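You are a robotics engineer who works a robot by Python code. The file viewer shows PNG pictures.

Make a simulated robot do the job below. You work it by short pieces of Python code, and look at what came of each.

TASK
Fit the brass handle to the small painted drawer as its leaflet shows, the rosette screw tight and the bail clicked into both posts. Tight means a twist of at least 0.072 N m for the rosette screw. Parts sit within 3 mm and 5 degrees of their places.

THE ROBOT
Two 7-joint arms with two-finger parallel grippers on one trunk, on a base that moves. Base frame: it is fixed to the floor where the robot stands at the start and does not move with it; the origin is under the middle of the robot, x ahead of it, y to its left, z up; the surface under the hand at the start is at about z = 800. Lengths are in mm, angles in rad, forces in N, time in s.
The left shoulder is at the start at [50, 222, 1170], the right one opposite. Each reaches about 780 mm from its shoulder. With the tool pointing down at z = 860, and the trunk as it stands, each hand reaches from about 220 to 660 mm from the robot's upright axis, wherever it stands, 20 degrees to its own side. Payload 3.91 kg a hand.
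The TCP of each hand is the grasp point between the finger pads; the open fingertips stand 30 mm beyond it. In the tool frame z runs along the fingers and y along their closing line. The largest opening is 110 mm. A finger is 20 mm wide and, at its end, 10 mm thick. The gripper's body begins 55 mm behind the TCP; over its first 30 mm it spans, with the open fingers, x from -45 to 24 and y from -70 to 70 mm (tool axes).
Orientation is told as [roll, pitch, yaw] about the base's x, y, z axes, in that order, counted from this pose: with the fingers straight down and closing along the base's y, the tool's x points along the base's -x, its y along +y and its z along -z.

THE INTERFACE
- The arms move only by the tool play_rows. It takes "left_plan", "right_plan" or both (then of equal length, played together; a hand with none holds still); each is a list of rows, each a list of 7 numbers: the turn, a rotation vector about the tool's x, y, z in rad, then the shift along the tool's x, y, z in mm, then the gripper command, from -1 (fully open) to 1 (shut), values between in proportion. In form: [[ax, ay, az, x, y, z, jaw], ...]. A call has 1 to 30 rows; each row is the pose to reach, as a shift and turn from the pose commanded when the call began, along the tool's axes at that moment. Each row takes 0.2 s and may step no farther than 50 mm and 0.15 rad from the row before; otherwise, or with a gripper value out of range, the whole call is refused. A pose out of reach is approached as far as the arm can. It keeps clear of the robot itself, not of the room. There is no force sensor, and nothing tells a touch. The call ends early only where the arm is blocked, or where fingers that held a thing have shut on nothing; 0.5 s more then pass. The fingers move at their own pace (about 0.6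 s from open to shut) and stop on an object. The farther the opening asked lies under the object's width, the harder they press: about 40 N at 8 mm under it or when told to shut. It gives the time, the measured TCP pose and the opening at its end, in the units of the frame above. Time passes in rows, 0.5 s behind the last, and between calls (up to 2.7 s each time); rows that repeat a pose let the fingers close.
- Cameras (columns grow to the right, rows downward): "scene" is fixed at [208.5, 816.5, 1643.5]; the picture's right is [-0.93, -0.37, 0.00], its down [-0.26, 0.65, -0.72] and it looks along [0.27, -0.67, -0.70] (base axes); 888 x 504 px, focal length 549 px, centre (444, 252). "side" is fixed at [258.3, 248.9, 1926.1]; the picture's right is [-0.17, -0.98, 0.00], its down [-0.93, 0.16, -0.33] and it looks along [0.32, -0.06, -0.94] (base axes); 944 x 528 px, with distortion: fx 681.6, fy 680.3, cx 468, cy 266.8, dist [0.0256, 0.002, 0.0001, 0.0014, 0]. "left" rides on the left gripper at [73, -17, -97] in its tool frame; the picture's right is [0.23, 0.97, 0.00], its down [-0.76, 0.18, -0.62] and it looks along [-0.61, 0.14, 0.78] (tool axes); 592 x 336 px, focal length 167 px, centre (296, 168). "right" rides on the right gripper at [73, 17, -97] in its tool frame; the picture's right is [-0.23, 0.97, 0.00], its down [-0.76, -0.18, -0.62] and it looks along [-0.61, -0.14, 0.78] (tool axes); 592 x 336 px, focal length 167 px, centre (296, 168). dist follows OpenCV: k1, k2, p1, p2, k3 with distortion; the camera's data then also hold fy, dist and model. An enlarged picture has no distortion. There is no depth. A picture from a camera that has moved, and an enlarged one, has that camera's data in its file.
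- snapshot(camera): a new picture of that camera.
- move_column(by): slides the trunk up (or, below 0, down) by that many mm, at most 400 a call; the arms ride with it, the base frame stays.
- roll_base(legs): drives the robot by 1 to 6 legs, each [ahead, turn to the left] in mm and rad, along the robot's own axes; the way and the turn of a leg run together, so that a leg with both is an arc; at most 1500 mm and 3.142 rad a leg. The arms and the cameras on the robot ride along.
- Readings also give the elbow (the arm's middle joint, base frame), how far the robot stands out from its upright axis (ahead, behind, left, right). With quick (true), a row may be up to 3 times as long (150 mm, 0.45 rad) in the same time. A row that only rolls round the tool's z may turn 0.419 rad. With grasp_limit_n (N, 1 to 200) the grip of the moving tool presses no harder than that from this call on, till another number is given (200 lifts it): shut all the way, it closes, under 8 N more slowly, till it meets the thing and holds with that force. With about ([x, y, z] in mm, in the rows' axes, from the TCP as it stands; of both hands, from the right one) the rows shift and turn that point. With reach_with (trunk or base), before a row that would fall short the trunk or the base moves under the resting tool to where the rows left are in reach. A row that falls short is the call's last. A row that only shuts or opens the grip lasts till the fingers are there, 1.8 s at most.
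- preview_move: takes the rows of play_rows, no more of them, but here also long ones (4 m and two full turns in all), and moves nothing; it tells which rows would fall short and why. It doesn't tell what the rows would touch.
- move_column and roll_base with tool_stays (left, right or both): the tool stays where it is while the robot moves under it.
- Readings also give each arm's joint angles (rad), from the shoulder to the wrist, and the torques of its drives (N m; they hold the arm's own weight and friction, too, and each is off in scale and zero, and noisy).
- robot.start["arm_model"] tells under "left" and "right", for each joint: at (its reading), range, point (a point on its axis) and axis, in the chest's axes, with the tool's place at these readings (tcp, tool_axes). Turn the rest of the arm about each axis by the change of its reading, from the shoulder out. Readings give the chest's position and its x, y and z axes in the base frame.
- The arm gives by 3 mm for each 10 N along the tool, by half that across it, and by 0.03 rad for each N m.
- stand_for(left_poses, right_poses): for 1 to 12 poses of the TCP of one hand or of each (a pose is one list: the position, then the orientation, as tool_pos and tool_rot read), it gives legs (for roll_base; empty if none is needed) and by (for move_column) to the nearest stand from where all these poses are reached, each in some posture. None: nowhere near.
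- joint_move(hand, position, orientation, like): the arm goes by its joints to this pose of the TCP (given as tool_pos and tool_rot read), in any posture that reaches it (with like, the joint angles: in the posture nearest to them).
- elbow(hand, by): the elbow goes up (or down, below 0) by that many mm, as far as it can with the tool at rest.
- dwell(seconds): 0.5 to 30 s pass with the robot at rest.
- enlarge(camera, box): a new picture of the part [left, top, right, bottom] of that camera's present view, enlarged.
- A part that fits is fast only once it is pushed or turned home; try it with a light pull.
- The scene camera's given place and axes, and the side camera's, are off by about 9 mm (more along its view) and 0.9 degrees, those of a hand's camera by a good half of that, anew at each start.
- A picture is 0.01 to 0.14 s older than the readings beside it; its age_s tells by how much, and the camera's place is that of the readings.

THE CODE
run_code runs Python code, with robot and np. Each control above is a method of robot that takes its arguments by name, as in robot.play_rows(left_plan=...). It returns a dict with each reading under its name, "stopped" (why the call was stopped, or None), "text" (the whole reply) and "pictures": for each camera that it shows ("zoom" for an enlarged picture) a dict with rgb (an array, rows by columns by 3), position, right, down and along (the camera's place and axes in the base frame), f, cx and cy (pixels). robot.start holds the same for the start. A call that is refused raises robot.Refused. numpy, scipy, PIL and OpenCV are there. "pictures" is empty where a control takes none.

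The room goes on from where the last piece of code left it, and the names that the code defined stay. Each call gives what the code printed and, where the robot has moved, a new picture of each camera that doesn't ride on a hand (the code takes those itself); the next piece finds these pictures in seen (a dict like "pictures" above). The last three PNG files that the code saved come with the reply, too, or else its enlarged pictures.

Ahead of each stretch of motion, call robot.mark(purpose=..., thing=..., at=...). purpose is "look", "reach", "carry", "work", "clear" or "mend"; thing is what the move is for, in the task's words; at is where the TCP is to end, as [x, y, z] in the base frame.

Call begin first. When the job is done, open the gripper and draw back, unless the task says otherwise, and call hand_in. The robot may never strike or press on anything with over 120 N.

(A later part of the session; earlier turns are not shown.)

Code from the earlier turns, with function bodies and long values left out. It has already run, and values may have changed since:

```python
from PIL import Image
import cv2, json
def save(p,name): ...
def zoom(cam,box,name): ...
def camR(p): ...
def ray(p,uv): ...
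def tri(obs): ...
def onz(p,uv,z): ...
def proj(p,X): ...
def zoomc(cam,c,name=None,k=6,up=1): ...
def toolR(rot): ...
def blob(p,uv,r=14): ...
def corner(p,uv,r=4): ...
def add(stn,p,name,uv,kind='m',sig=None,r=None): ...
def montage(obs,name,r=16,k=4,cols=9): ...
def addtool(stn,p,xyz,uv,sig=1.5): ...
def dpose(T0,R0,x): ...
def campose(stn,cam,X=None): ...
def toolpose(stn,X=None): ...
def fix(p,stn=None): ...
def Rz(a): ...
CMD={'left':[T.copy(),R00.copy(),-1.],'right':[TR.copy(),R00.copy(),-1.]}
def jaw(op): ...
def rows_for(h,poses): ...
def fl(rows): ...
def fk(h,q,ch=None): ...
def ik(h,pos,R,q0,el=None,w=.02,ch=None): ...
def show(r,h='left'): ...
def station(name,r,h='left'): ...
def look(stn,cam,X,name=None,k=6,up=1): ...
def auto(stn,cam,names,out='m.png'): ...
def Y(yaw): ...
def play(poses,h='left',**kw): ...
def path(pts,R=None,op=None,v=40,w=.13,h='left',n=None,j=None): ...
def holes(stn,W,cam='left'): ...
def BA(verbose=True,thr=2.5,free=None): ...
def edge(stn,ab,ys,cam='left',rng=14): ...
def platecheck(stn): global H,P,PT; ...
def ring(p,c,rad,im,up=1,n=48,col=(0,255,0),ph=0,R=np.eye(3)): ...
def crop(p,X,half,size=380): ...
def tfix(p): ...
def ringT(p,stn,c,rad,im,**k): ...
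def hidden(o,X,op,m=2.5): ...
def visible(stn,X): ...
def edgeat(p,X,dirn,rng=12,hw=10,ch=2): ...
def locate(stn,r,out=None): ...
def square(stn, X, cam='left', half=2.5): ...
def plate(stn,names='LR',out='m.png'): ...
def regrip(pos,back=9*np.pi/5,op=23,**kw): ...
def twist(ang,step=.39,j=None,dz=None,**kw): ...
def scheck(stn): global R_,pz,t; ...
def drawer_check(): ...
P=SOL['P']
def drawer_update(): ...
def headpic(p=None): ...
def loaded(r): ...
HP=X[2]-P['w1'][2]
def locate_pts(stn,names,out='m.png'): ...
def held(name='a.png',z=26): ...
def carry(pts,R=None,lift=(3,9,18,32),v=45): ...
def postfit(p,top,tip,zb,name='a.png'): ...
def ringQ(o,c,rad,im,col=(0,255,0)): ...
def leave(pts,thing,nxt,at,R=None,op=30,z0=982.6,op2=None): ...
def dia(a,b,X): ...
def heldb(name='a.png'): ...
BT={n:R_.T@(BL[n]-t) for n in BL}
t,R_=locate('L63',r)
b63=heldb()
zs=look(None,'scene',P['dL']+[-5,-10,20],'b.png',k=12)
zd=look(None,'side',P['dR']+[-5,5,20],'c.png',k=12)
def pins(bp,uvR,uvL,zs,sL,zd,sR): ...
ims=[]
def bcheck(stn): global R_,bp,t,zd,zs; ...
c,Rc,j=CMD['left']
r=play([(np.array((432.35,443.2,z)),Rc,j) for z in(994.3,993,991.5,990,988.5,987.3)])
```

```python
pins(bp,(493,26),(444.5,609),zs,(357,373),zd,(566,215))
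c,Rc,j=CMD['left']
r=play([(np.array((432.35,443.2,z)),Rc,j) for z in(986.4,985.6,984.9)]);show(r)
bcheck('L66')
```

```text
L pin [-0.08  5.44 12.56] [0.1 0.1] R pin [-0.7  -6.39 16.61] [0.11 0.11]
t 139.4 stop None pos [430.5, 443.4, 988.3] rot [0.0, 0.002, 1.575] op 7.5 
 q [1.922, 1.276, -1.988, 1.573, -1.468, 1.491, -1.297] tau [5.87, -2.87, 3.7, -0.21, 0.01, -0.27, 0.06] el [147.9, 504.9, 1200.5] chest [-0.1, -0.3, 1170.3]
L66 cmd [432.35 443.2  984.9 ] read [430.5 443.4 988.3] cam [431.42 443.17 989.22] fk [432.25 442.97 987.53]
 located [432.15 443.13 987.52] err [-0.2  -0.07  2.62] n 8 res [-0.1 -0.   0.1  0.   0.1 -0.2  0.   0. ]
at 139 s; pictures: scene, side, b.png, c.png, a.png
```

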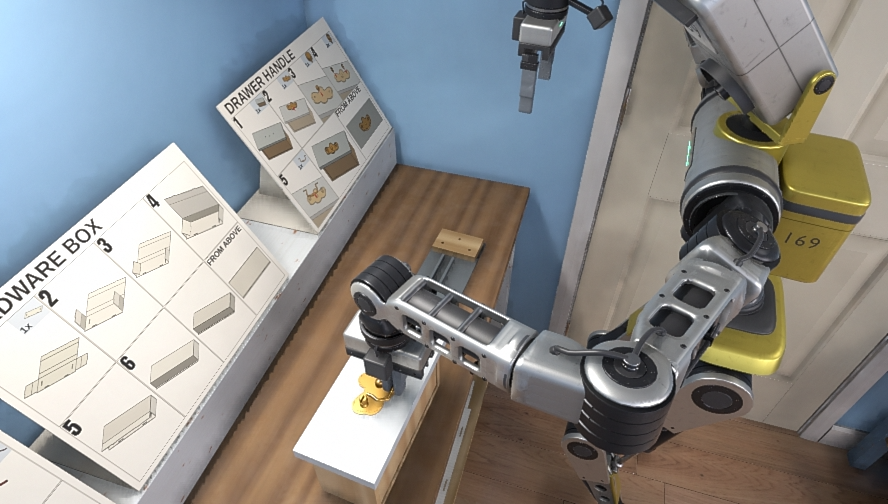

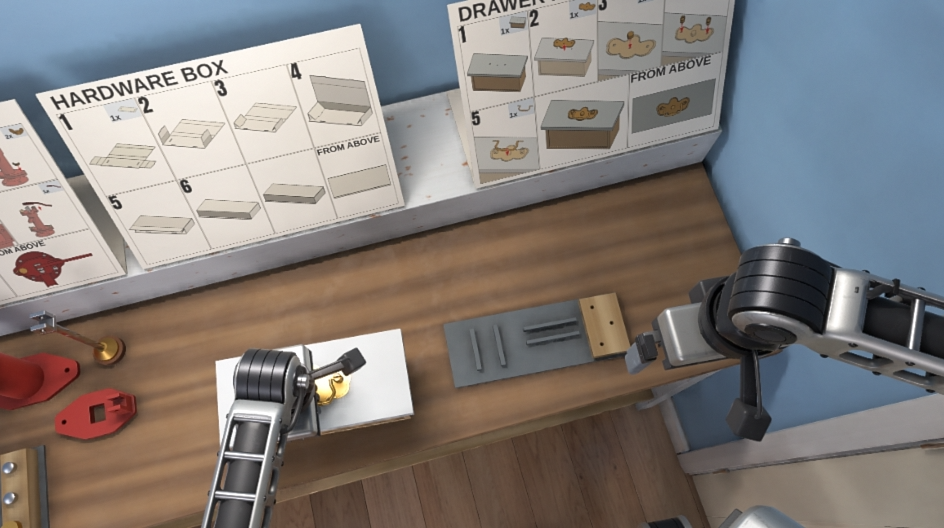

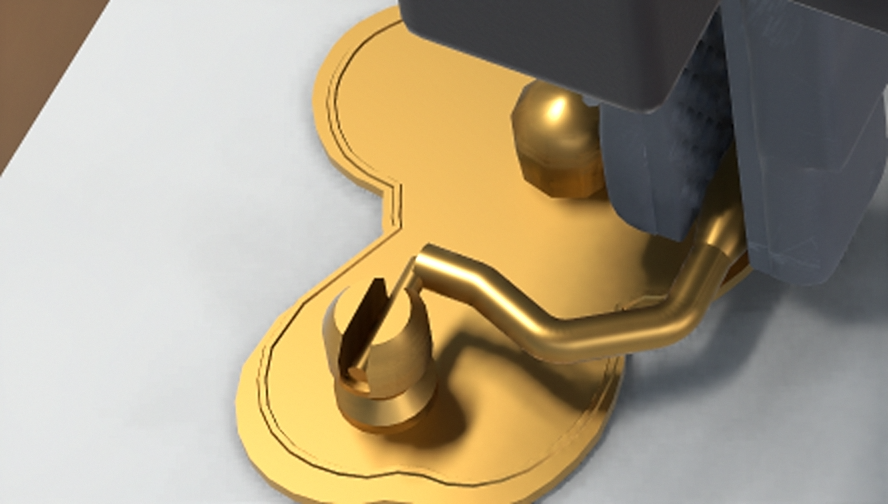

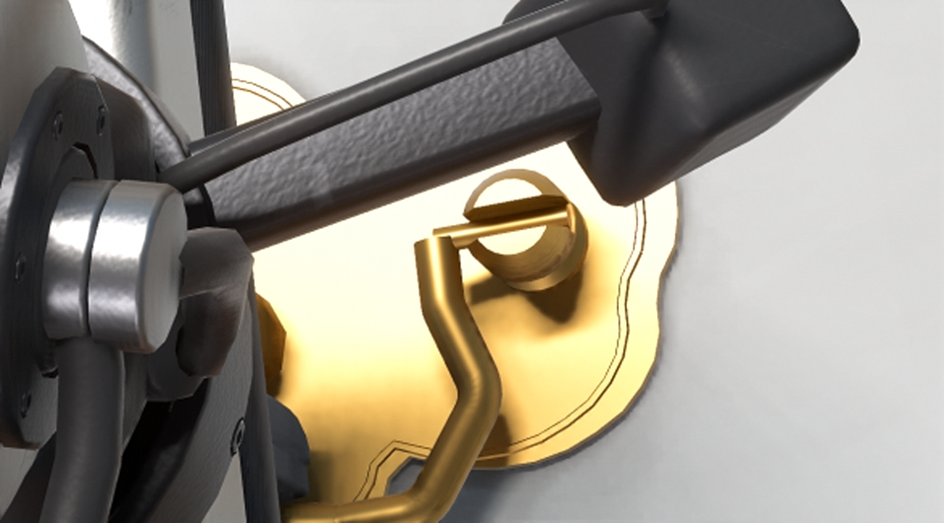

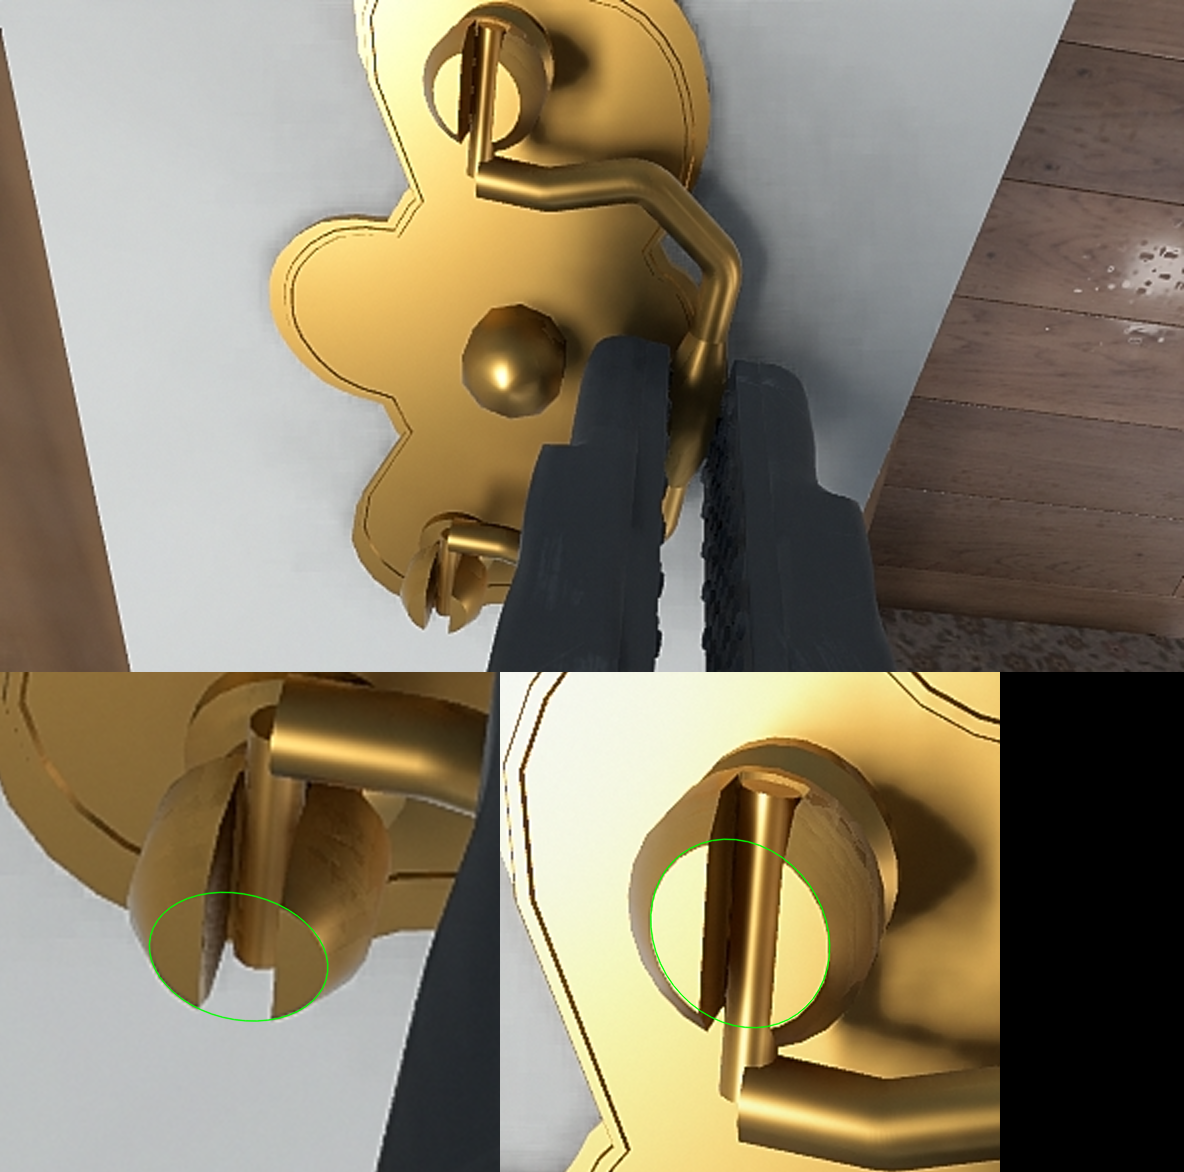

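```python
pins(bp,(493,26),(444.5,609),zs,(360,375),zd,(571,216))
c,Rc,j=CMD['left']
r=play([(np.array((432.4,443.4,z)),Rc,j) for z in(984,983.2,982.6)]);show(r)
bcheck('L67')
```

```text
L pin [-0.17  5.03 11.5 ] [0.07 0.07] R pin [-0.85 -6.9  16.12] [0.09 0.09]
t 140.1 stop None pos [430.5, 443.4, 988.3] rot [0.0, 0.002, 1.575] op 7.5 
 q [1.92, 1.274, -1.986, 1.569, -1.466, 1.491, -1.299] tau [5.05, -1.77, 3.03, -0.55, -0.39, -0.61, -0.05] el [148.9, 499.9, 1196.6] chest [-1.5, -0.5, 1171.4]
L67 cmd [432.4 443.4 982.6] read [430.5 443.4 988.3] cam [431.5  443.25 989.21] fk [431.53 442.79 988.75]
 located [432.15 443.06 987.49] err [-0.25 -0.34  4.89] n 8 res [ 0.   0.1 -0.1  0.1  0.1 -0.3  0.1  0. ]
at 140 s; pictures: scene, side, b.png, c.png, a.png
```

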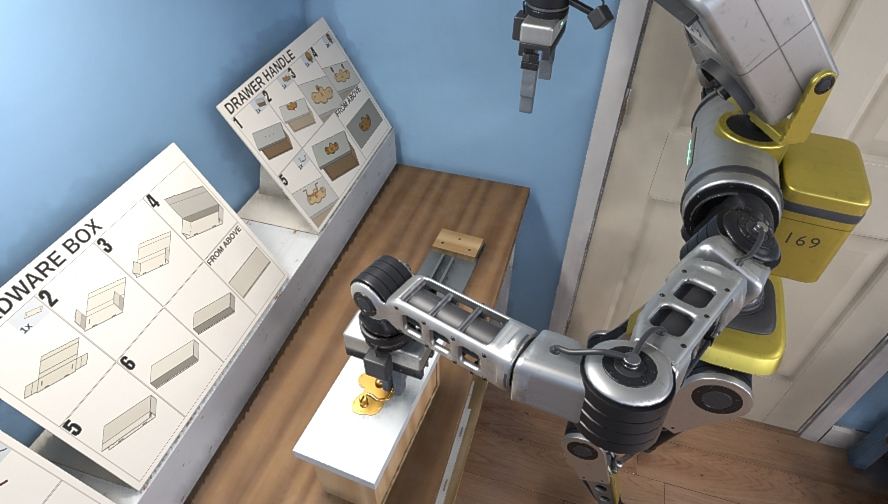

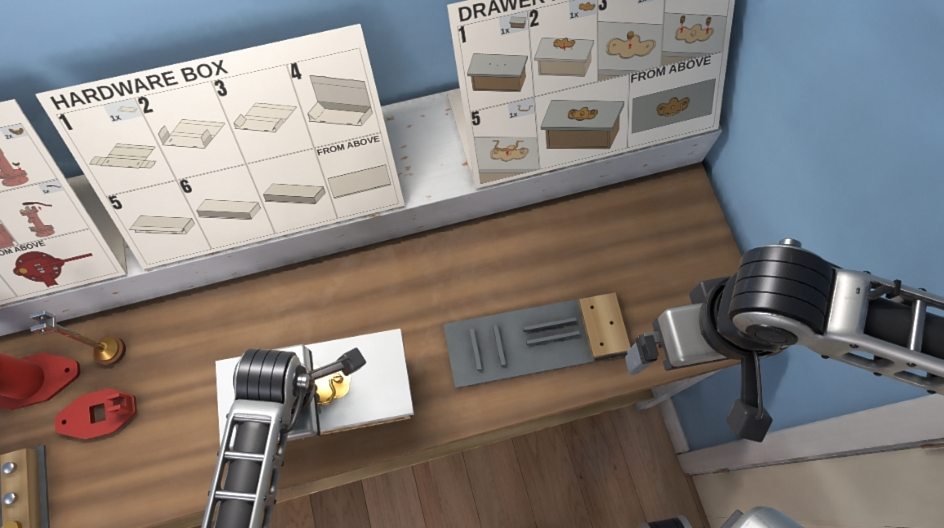

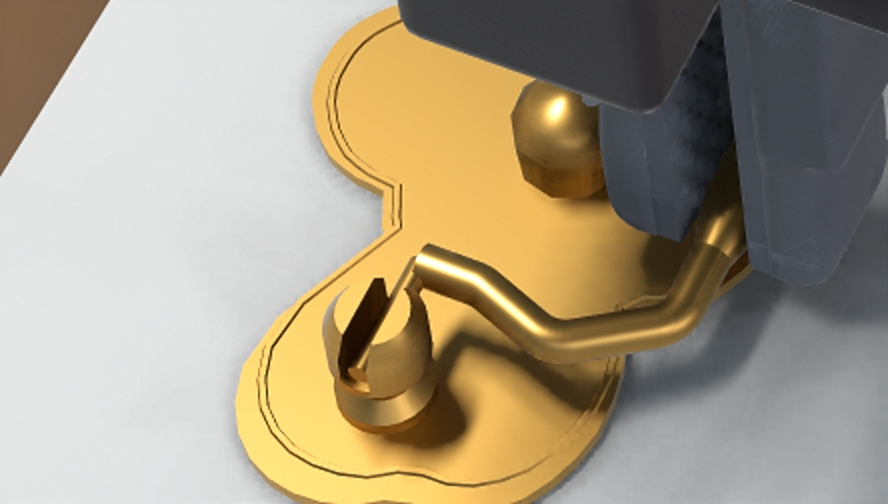

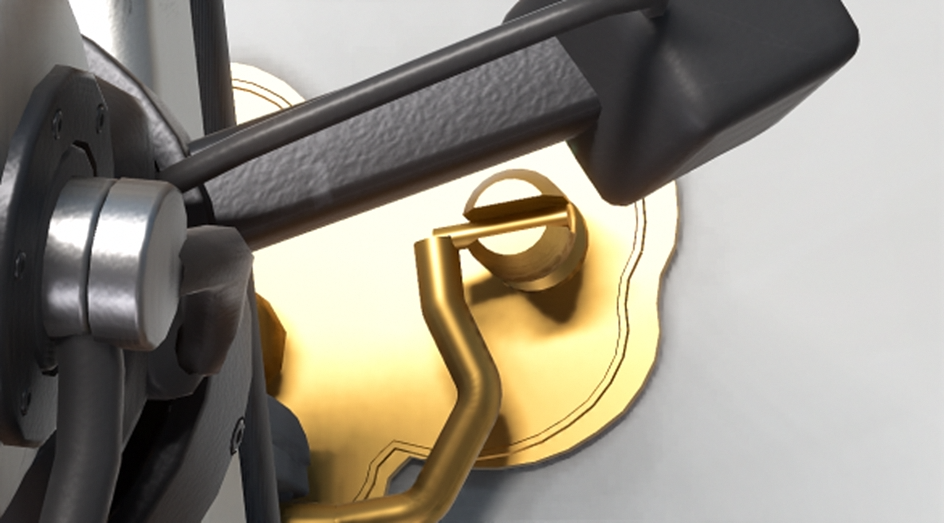

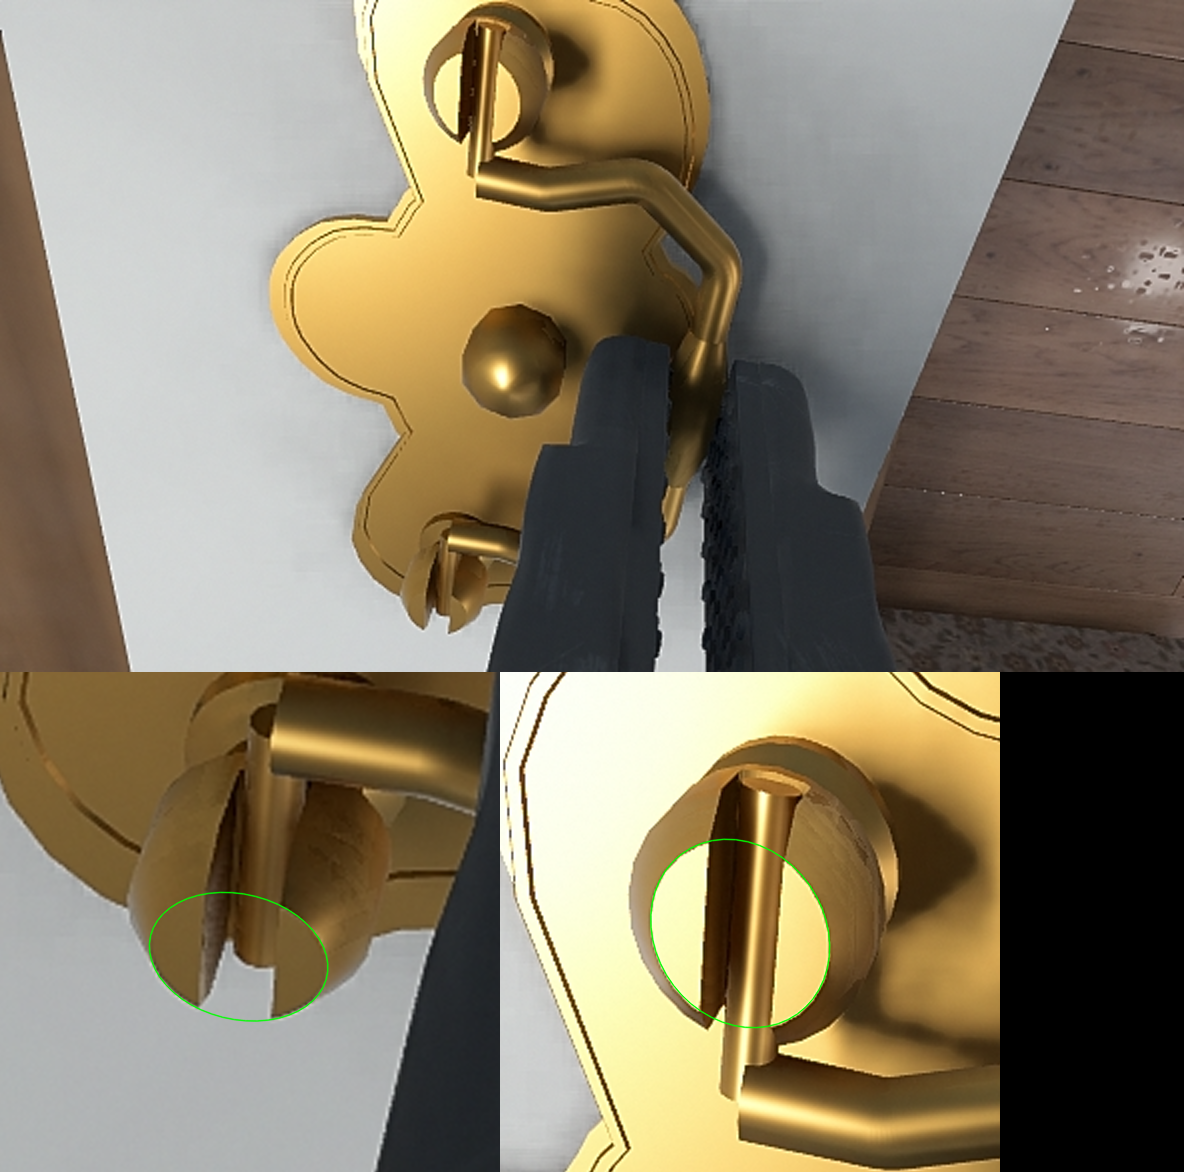

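```python
c,Rc,j=CMD['left']
r=play([(np.array((432.25,443.2,z)),Rc,j) for z in(985,987.3,988.8)]);show(r)
bcheck('L68');drawer_check()
```

```text
t 141.1 stop None pos [430.6, 443.4, 988.4] rot [0.003, 0.002, 1.575] op 7.5 
 q [1.922, 1.276, -1.984, 1.573, -1.468, 1.496, -1.295] tau [9.32, -2.84, 5.72, -0.42, -0.12, 0.03, 0.05] el [149.0, 501.6, 1200.1] chest [0.3, 0.7, 1170.6]
L68 cmd [432.25 443.2  988.8 ] read [430.6 443.4 988.4] cam [432.9  443.08 989.17] fk [432.52 443.87 989.05]
 located [432.16 443.56 987.58] err [-0.09  0.36 -1.22] n 8 res [ 0.   0.1  0.1 -0.1  0.1 -0.  -0.  -0.1]
  side c2 [-0.01 -0.01]  side c3 [-0.12 -0.05]  scene c1 [0.09 0.01]  scene c4 [-0.03  0.01]
at 141 s; pictures: scene, side, b.png, c.png, a.png
```

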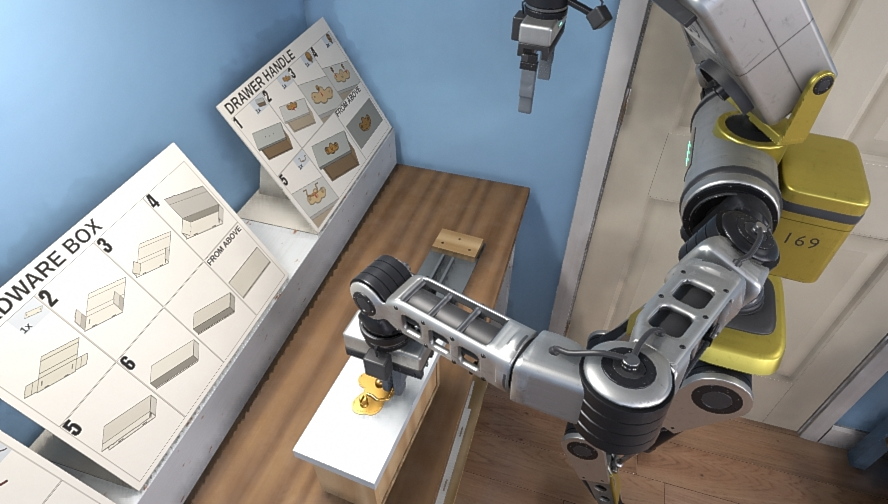

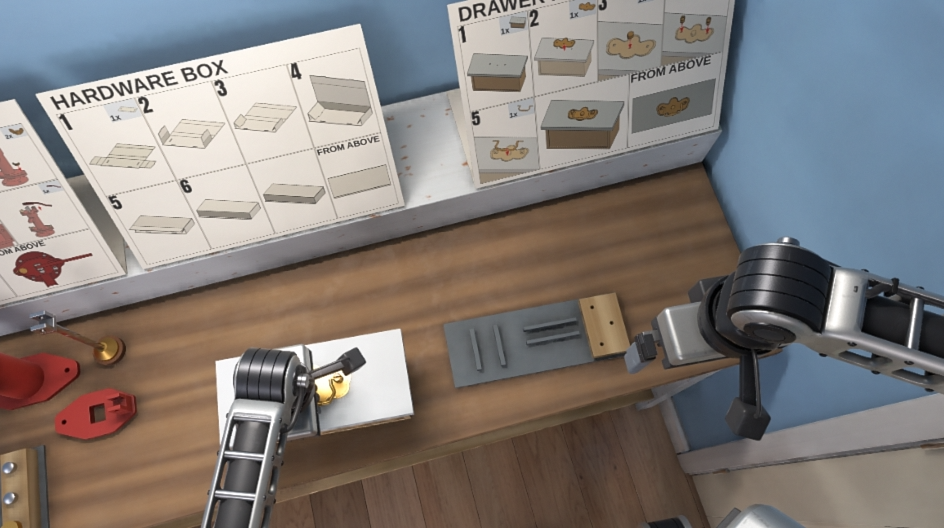

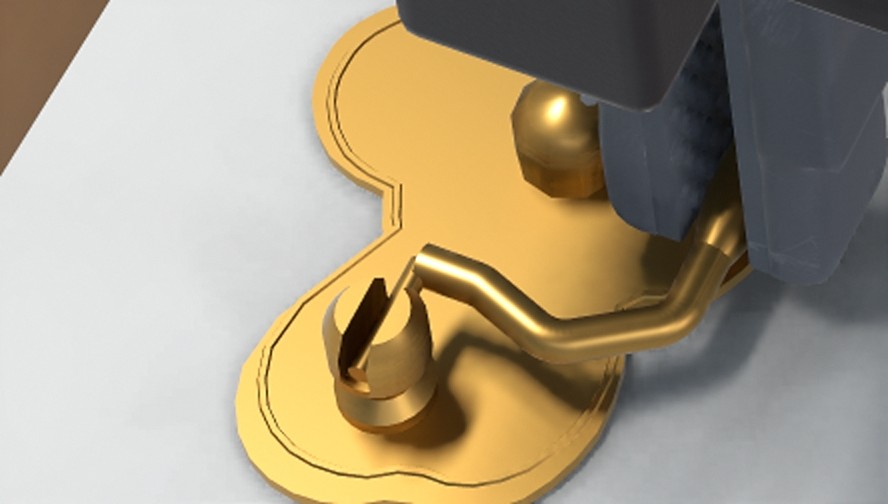

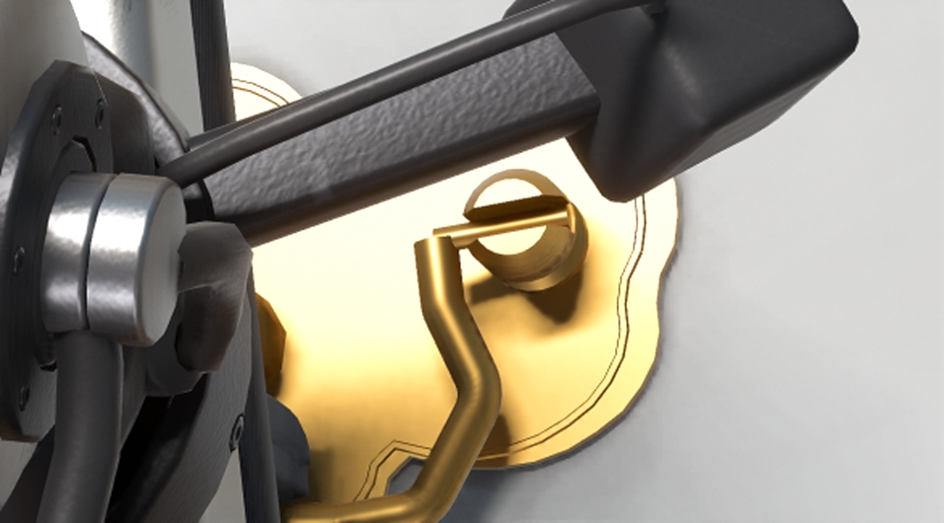

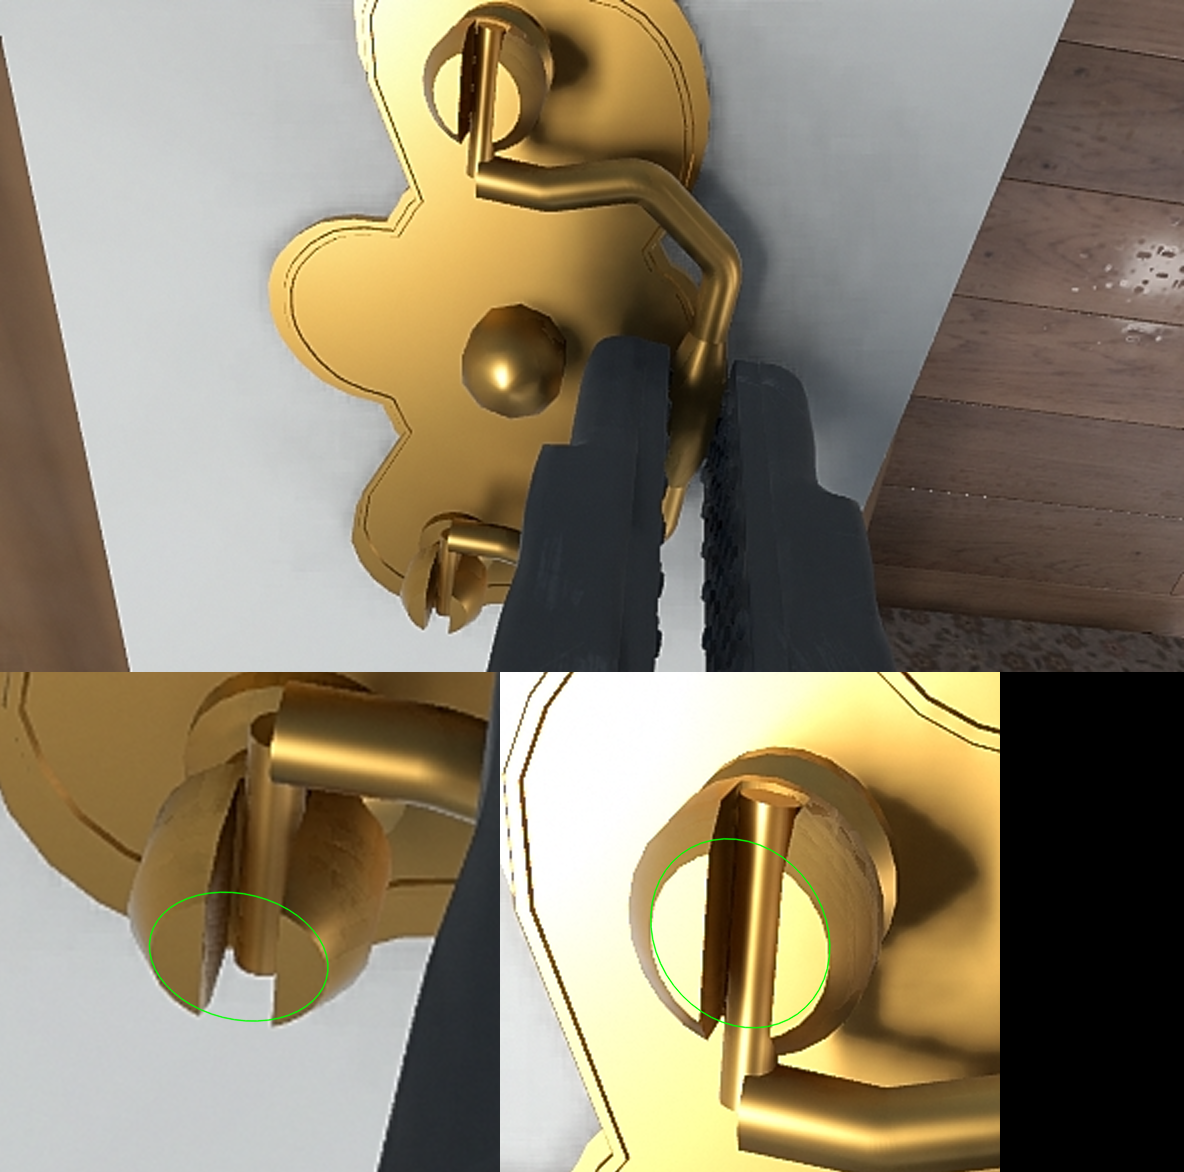

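```python
c,Rc,j=CMD['left']
r=play([(np.array((432.25,443.2,z)),Rc,j) for z in(989.3,989.7)]);show(r)
t,R_=locate('L69',r);drawer_check()
zs=look(None,'scene',P['dL']+[-5,-10,20],'b.png',k=12);bp=heldb()
```

```text
t 141.5 stop None pos [430.6, 443.4, 988.4] rot [0.003, 0.002, 1.575] op 7.5 
 q [1.92, 1.276, -1.984, 1.573, -1.468, 1.496, -1.295] tau [10.83, -3.13, 6.63, -0.8, -0.05, 0.31, 0.03] el [149.0, 501.6, 1200.1] chest [0.4, 0.7, 1170.7]
L69 cmd [432.25 443.2  989.7 ] read [430.6 443.4 988.4] cam [432.92 443.18 989.18] fk [432.26 443.87 988.39]
 located [432.19 443.58 987.62] err [-0.06  0.38 -2.08] n 8 res [ 0.  -0.   0.1  0.  -0.  -0.1  0.1 -0.2]
  side c2 [-0.01 -0.01]  side c3 [-0.12 -0.05]  scene c1 [0.09 0.01]  scene c4 [-0.04  0.01]
at 142 s; pictures: scene, side, b.png, a.png
```

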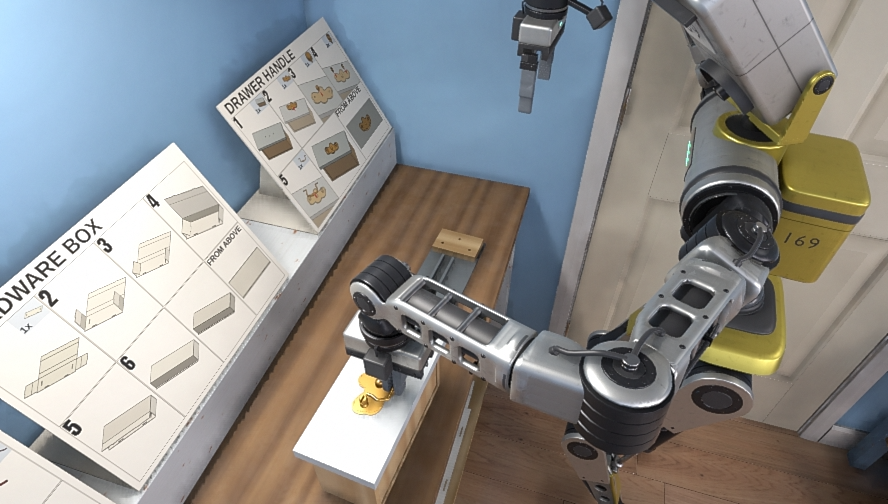

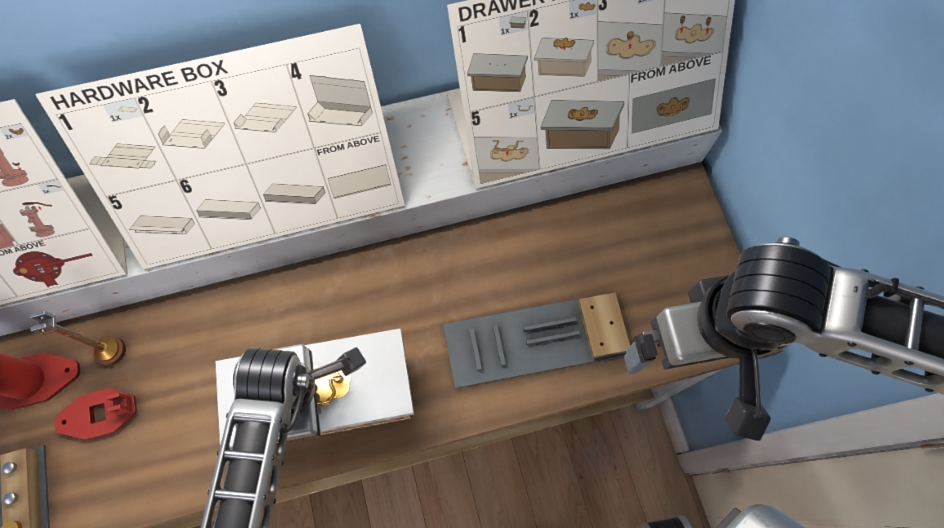

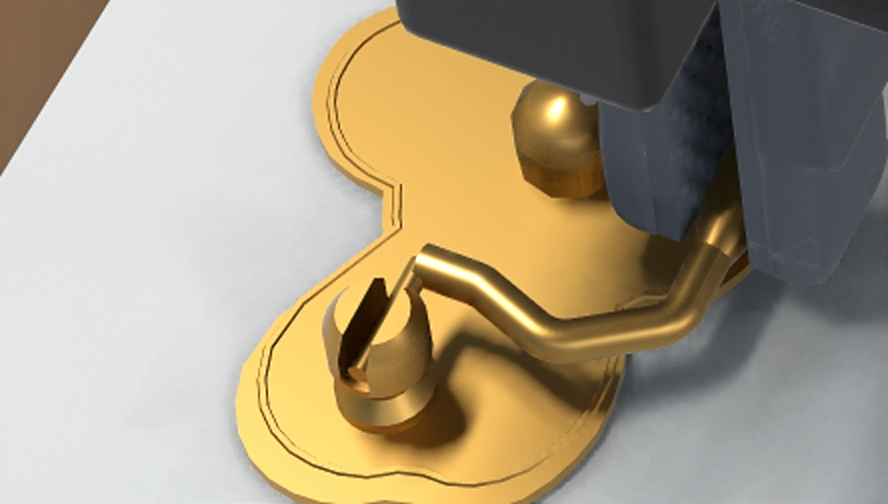

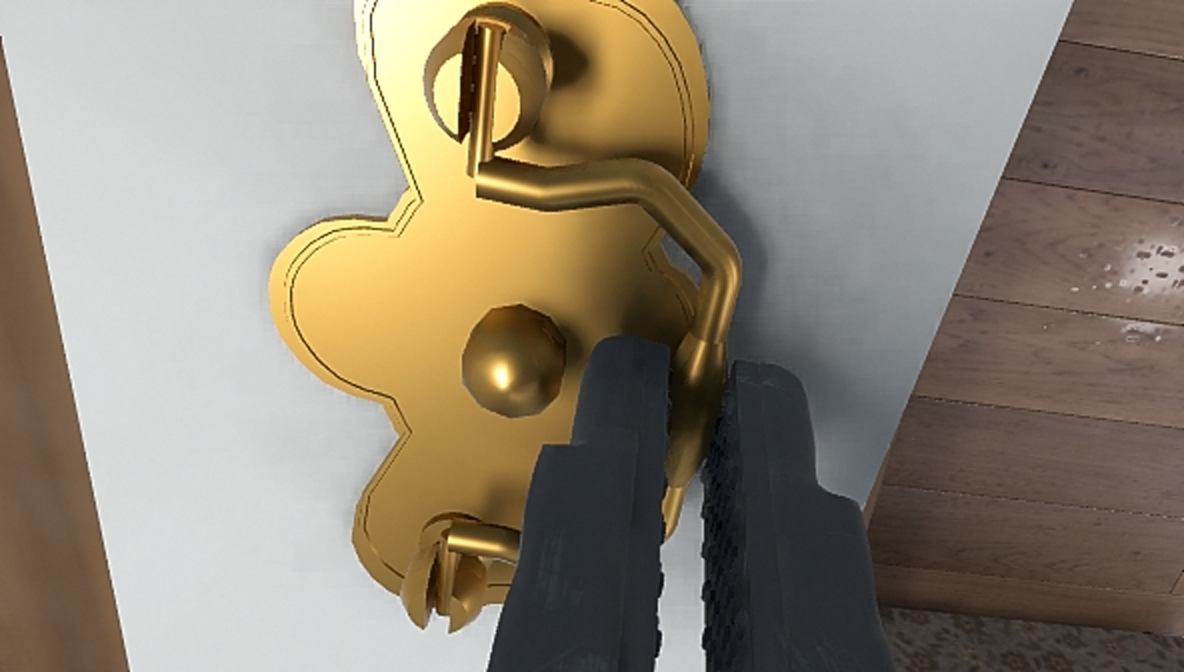

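```python
c,Rc,j=CMD['left'];c=np.array([432.1,443.2,987.8])
robot.mark(purpose='clear',thing='the bail',at=[370,260,1110])
up=[(c,Rc,j),(c,Rc,jaw(13.2)),(c+[-.3,0,3],Rc,jaw(13.2)),(c+[-.5,0,12],Rc,jaw(13.2)),(c+[-1,0,30],Rc,jaw(13.2))]
keep=CMD['left'];CMD['left']=list(up[-1])
ps=path([(425,425,1060),(370,260,1110)],op=110,v=42);CMD['left']=keep
pv=robot.preview_move(left_plan=fl(rows_for('left',up+ps)))['text'];print(pv);assert 'every row' in pv
r=play(up+ps);show(r)
drawer_update()
zs=look(None,'scene',P['dC']+[-3,0,8],'a.png',k=7)
zd=look(None,'side',P['dC']+[-3,0,8],'b.png',k=8)
```

```text
every row is in reach
t 144.6 stop None pos [369.5, 260.5, 1108.7] rot [-0.001, -0.003, 1.576] op 110.2 
 q [2.192, 1.077, -1.855, 2.016, -1.199, 1.693, -0.648] tau [7.82, -2.45, 4.78, -1.76, 0.04, -0.04, -0.01] el [179.6, 474.8, 1257.9] chest [0.1, 0.7, 1170.7]
 drawer moved [0.3  0.59] deg -0.22 res 0.06
at 145 s; pictures: scene, side, a.png, b.png
```

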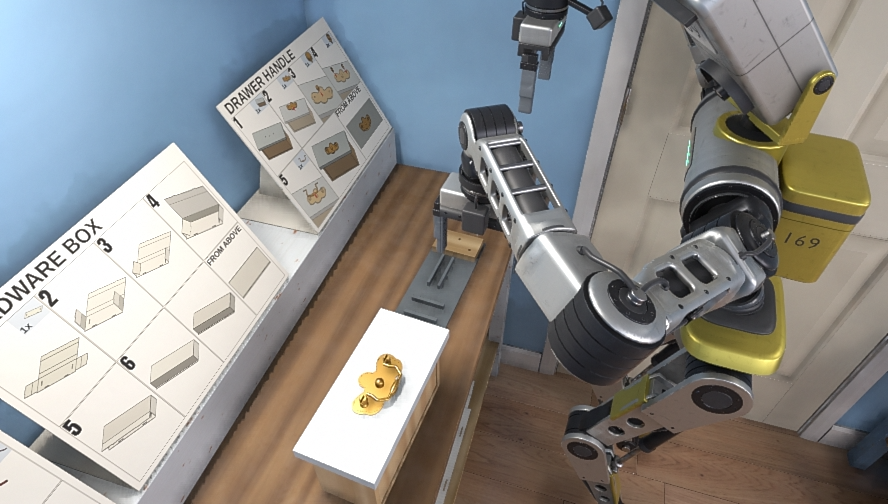

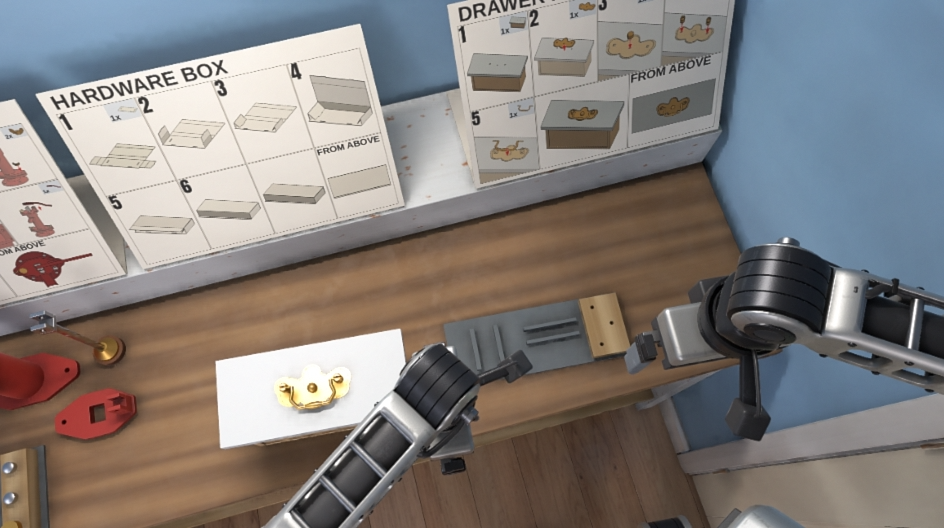

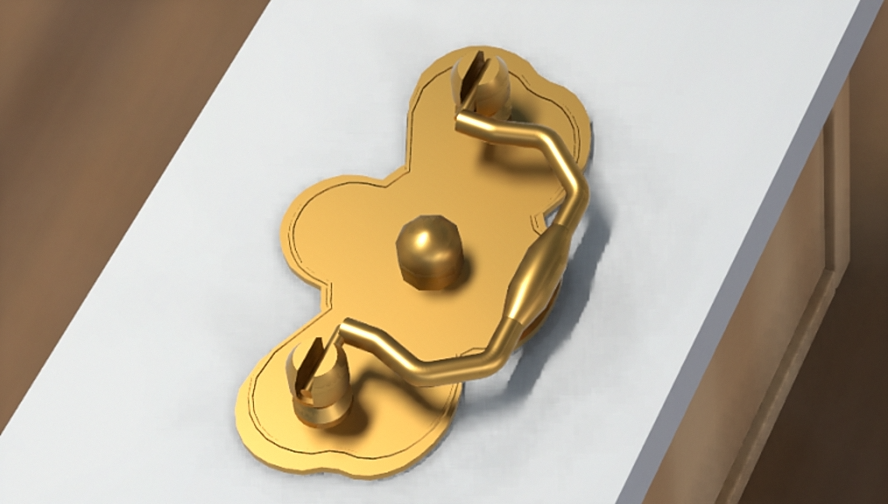

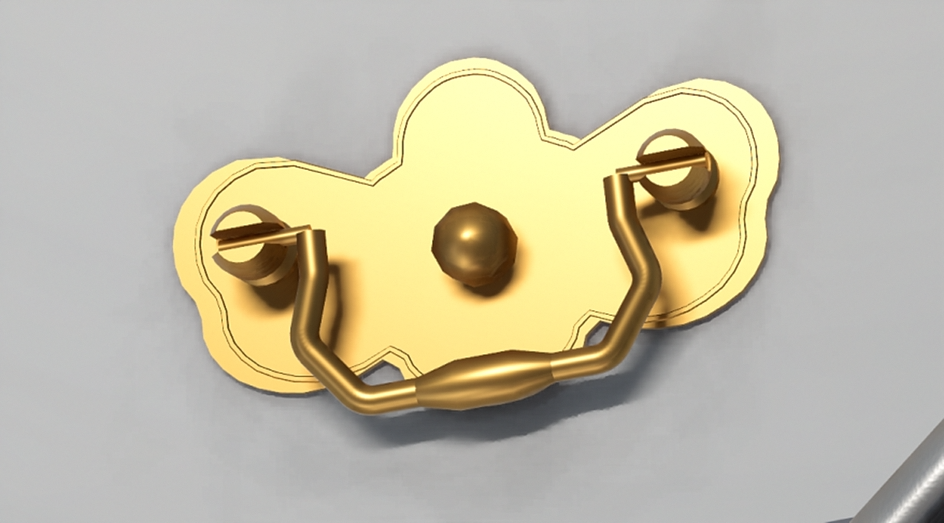

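```python
M=(P['dL']+P['dR'])/2+[0,0,2.12]
for n,a,b in(('L root',(343,329),(311,232)),('R root',(460,123),(617,177)),('grip L',(515,319),(416,393)),('grip R',(563,229),(552,366))):
    X,e=tri([(fix(zs),a),(fix(zd),b)]);print(n,X-M,e)
```

```text
L root [-0.05 26.85 11.36] [0.04 0.04]
R root [  0.02 -27.73  10.84] [0.04 0.04]
grip L [-31.69  11.36  10.93] [0.12 0.12]
grip R [-31.24 -12.54   9.74] [0.29 0.29]
at 145 s; pictures: none, as the robot has not moved
```

Request:
hand_in()

```text
Handed in.
```

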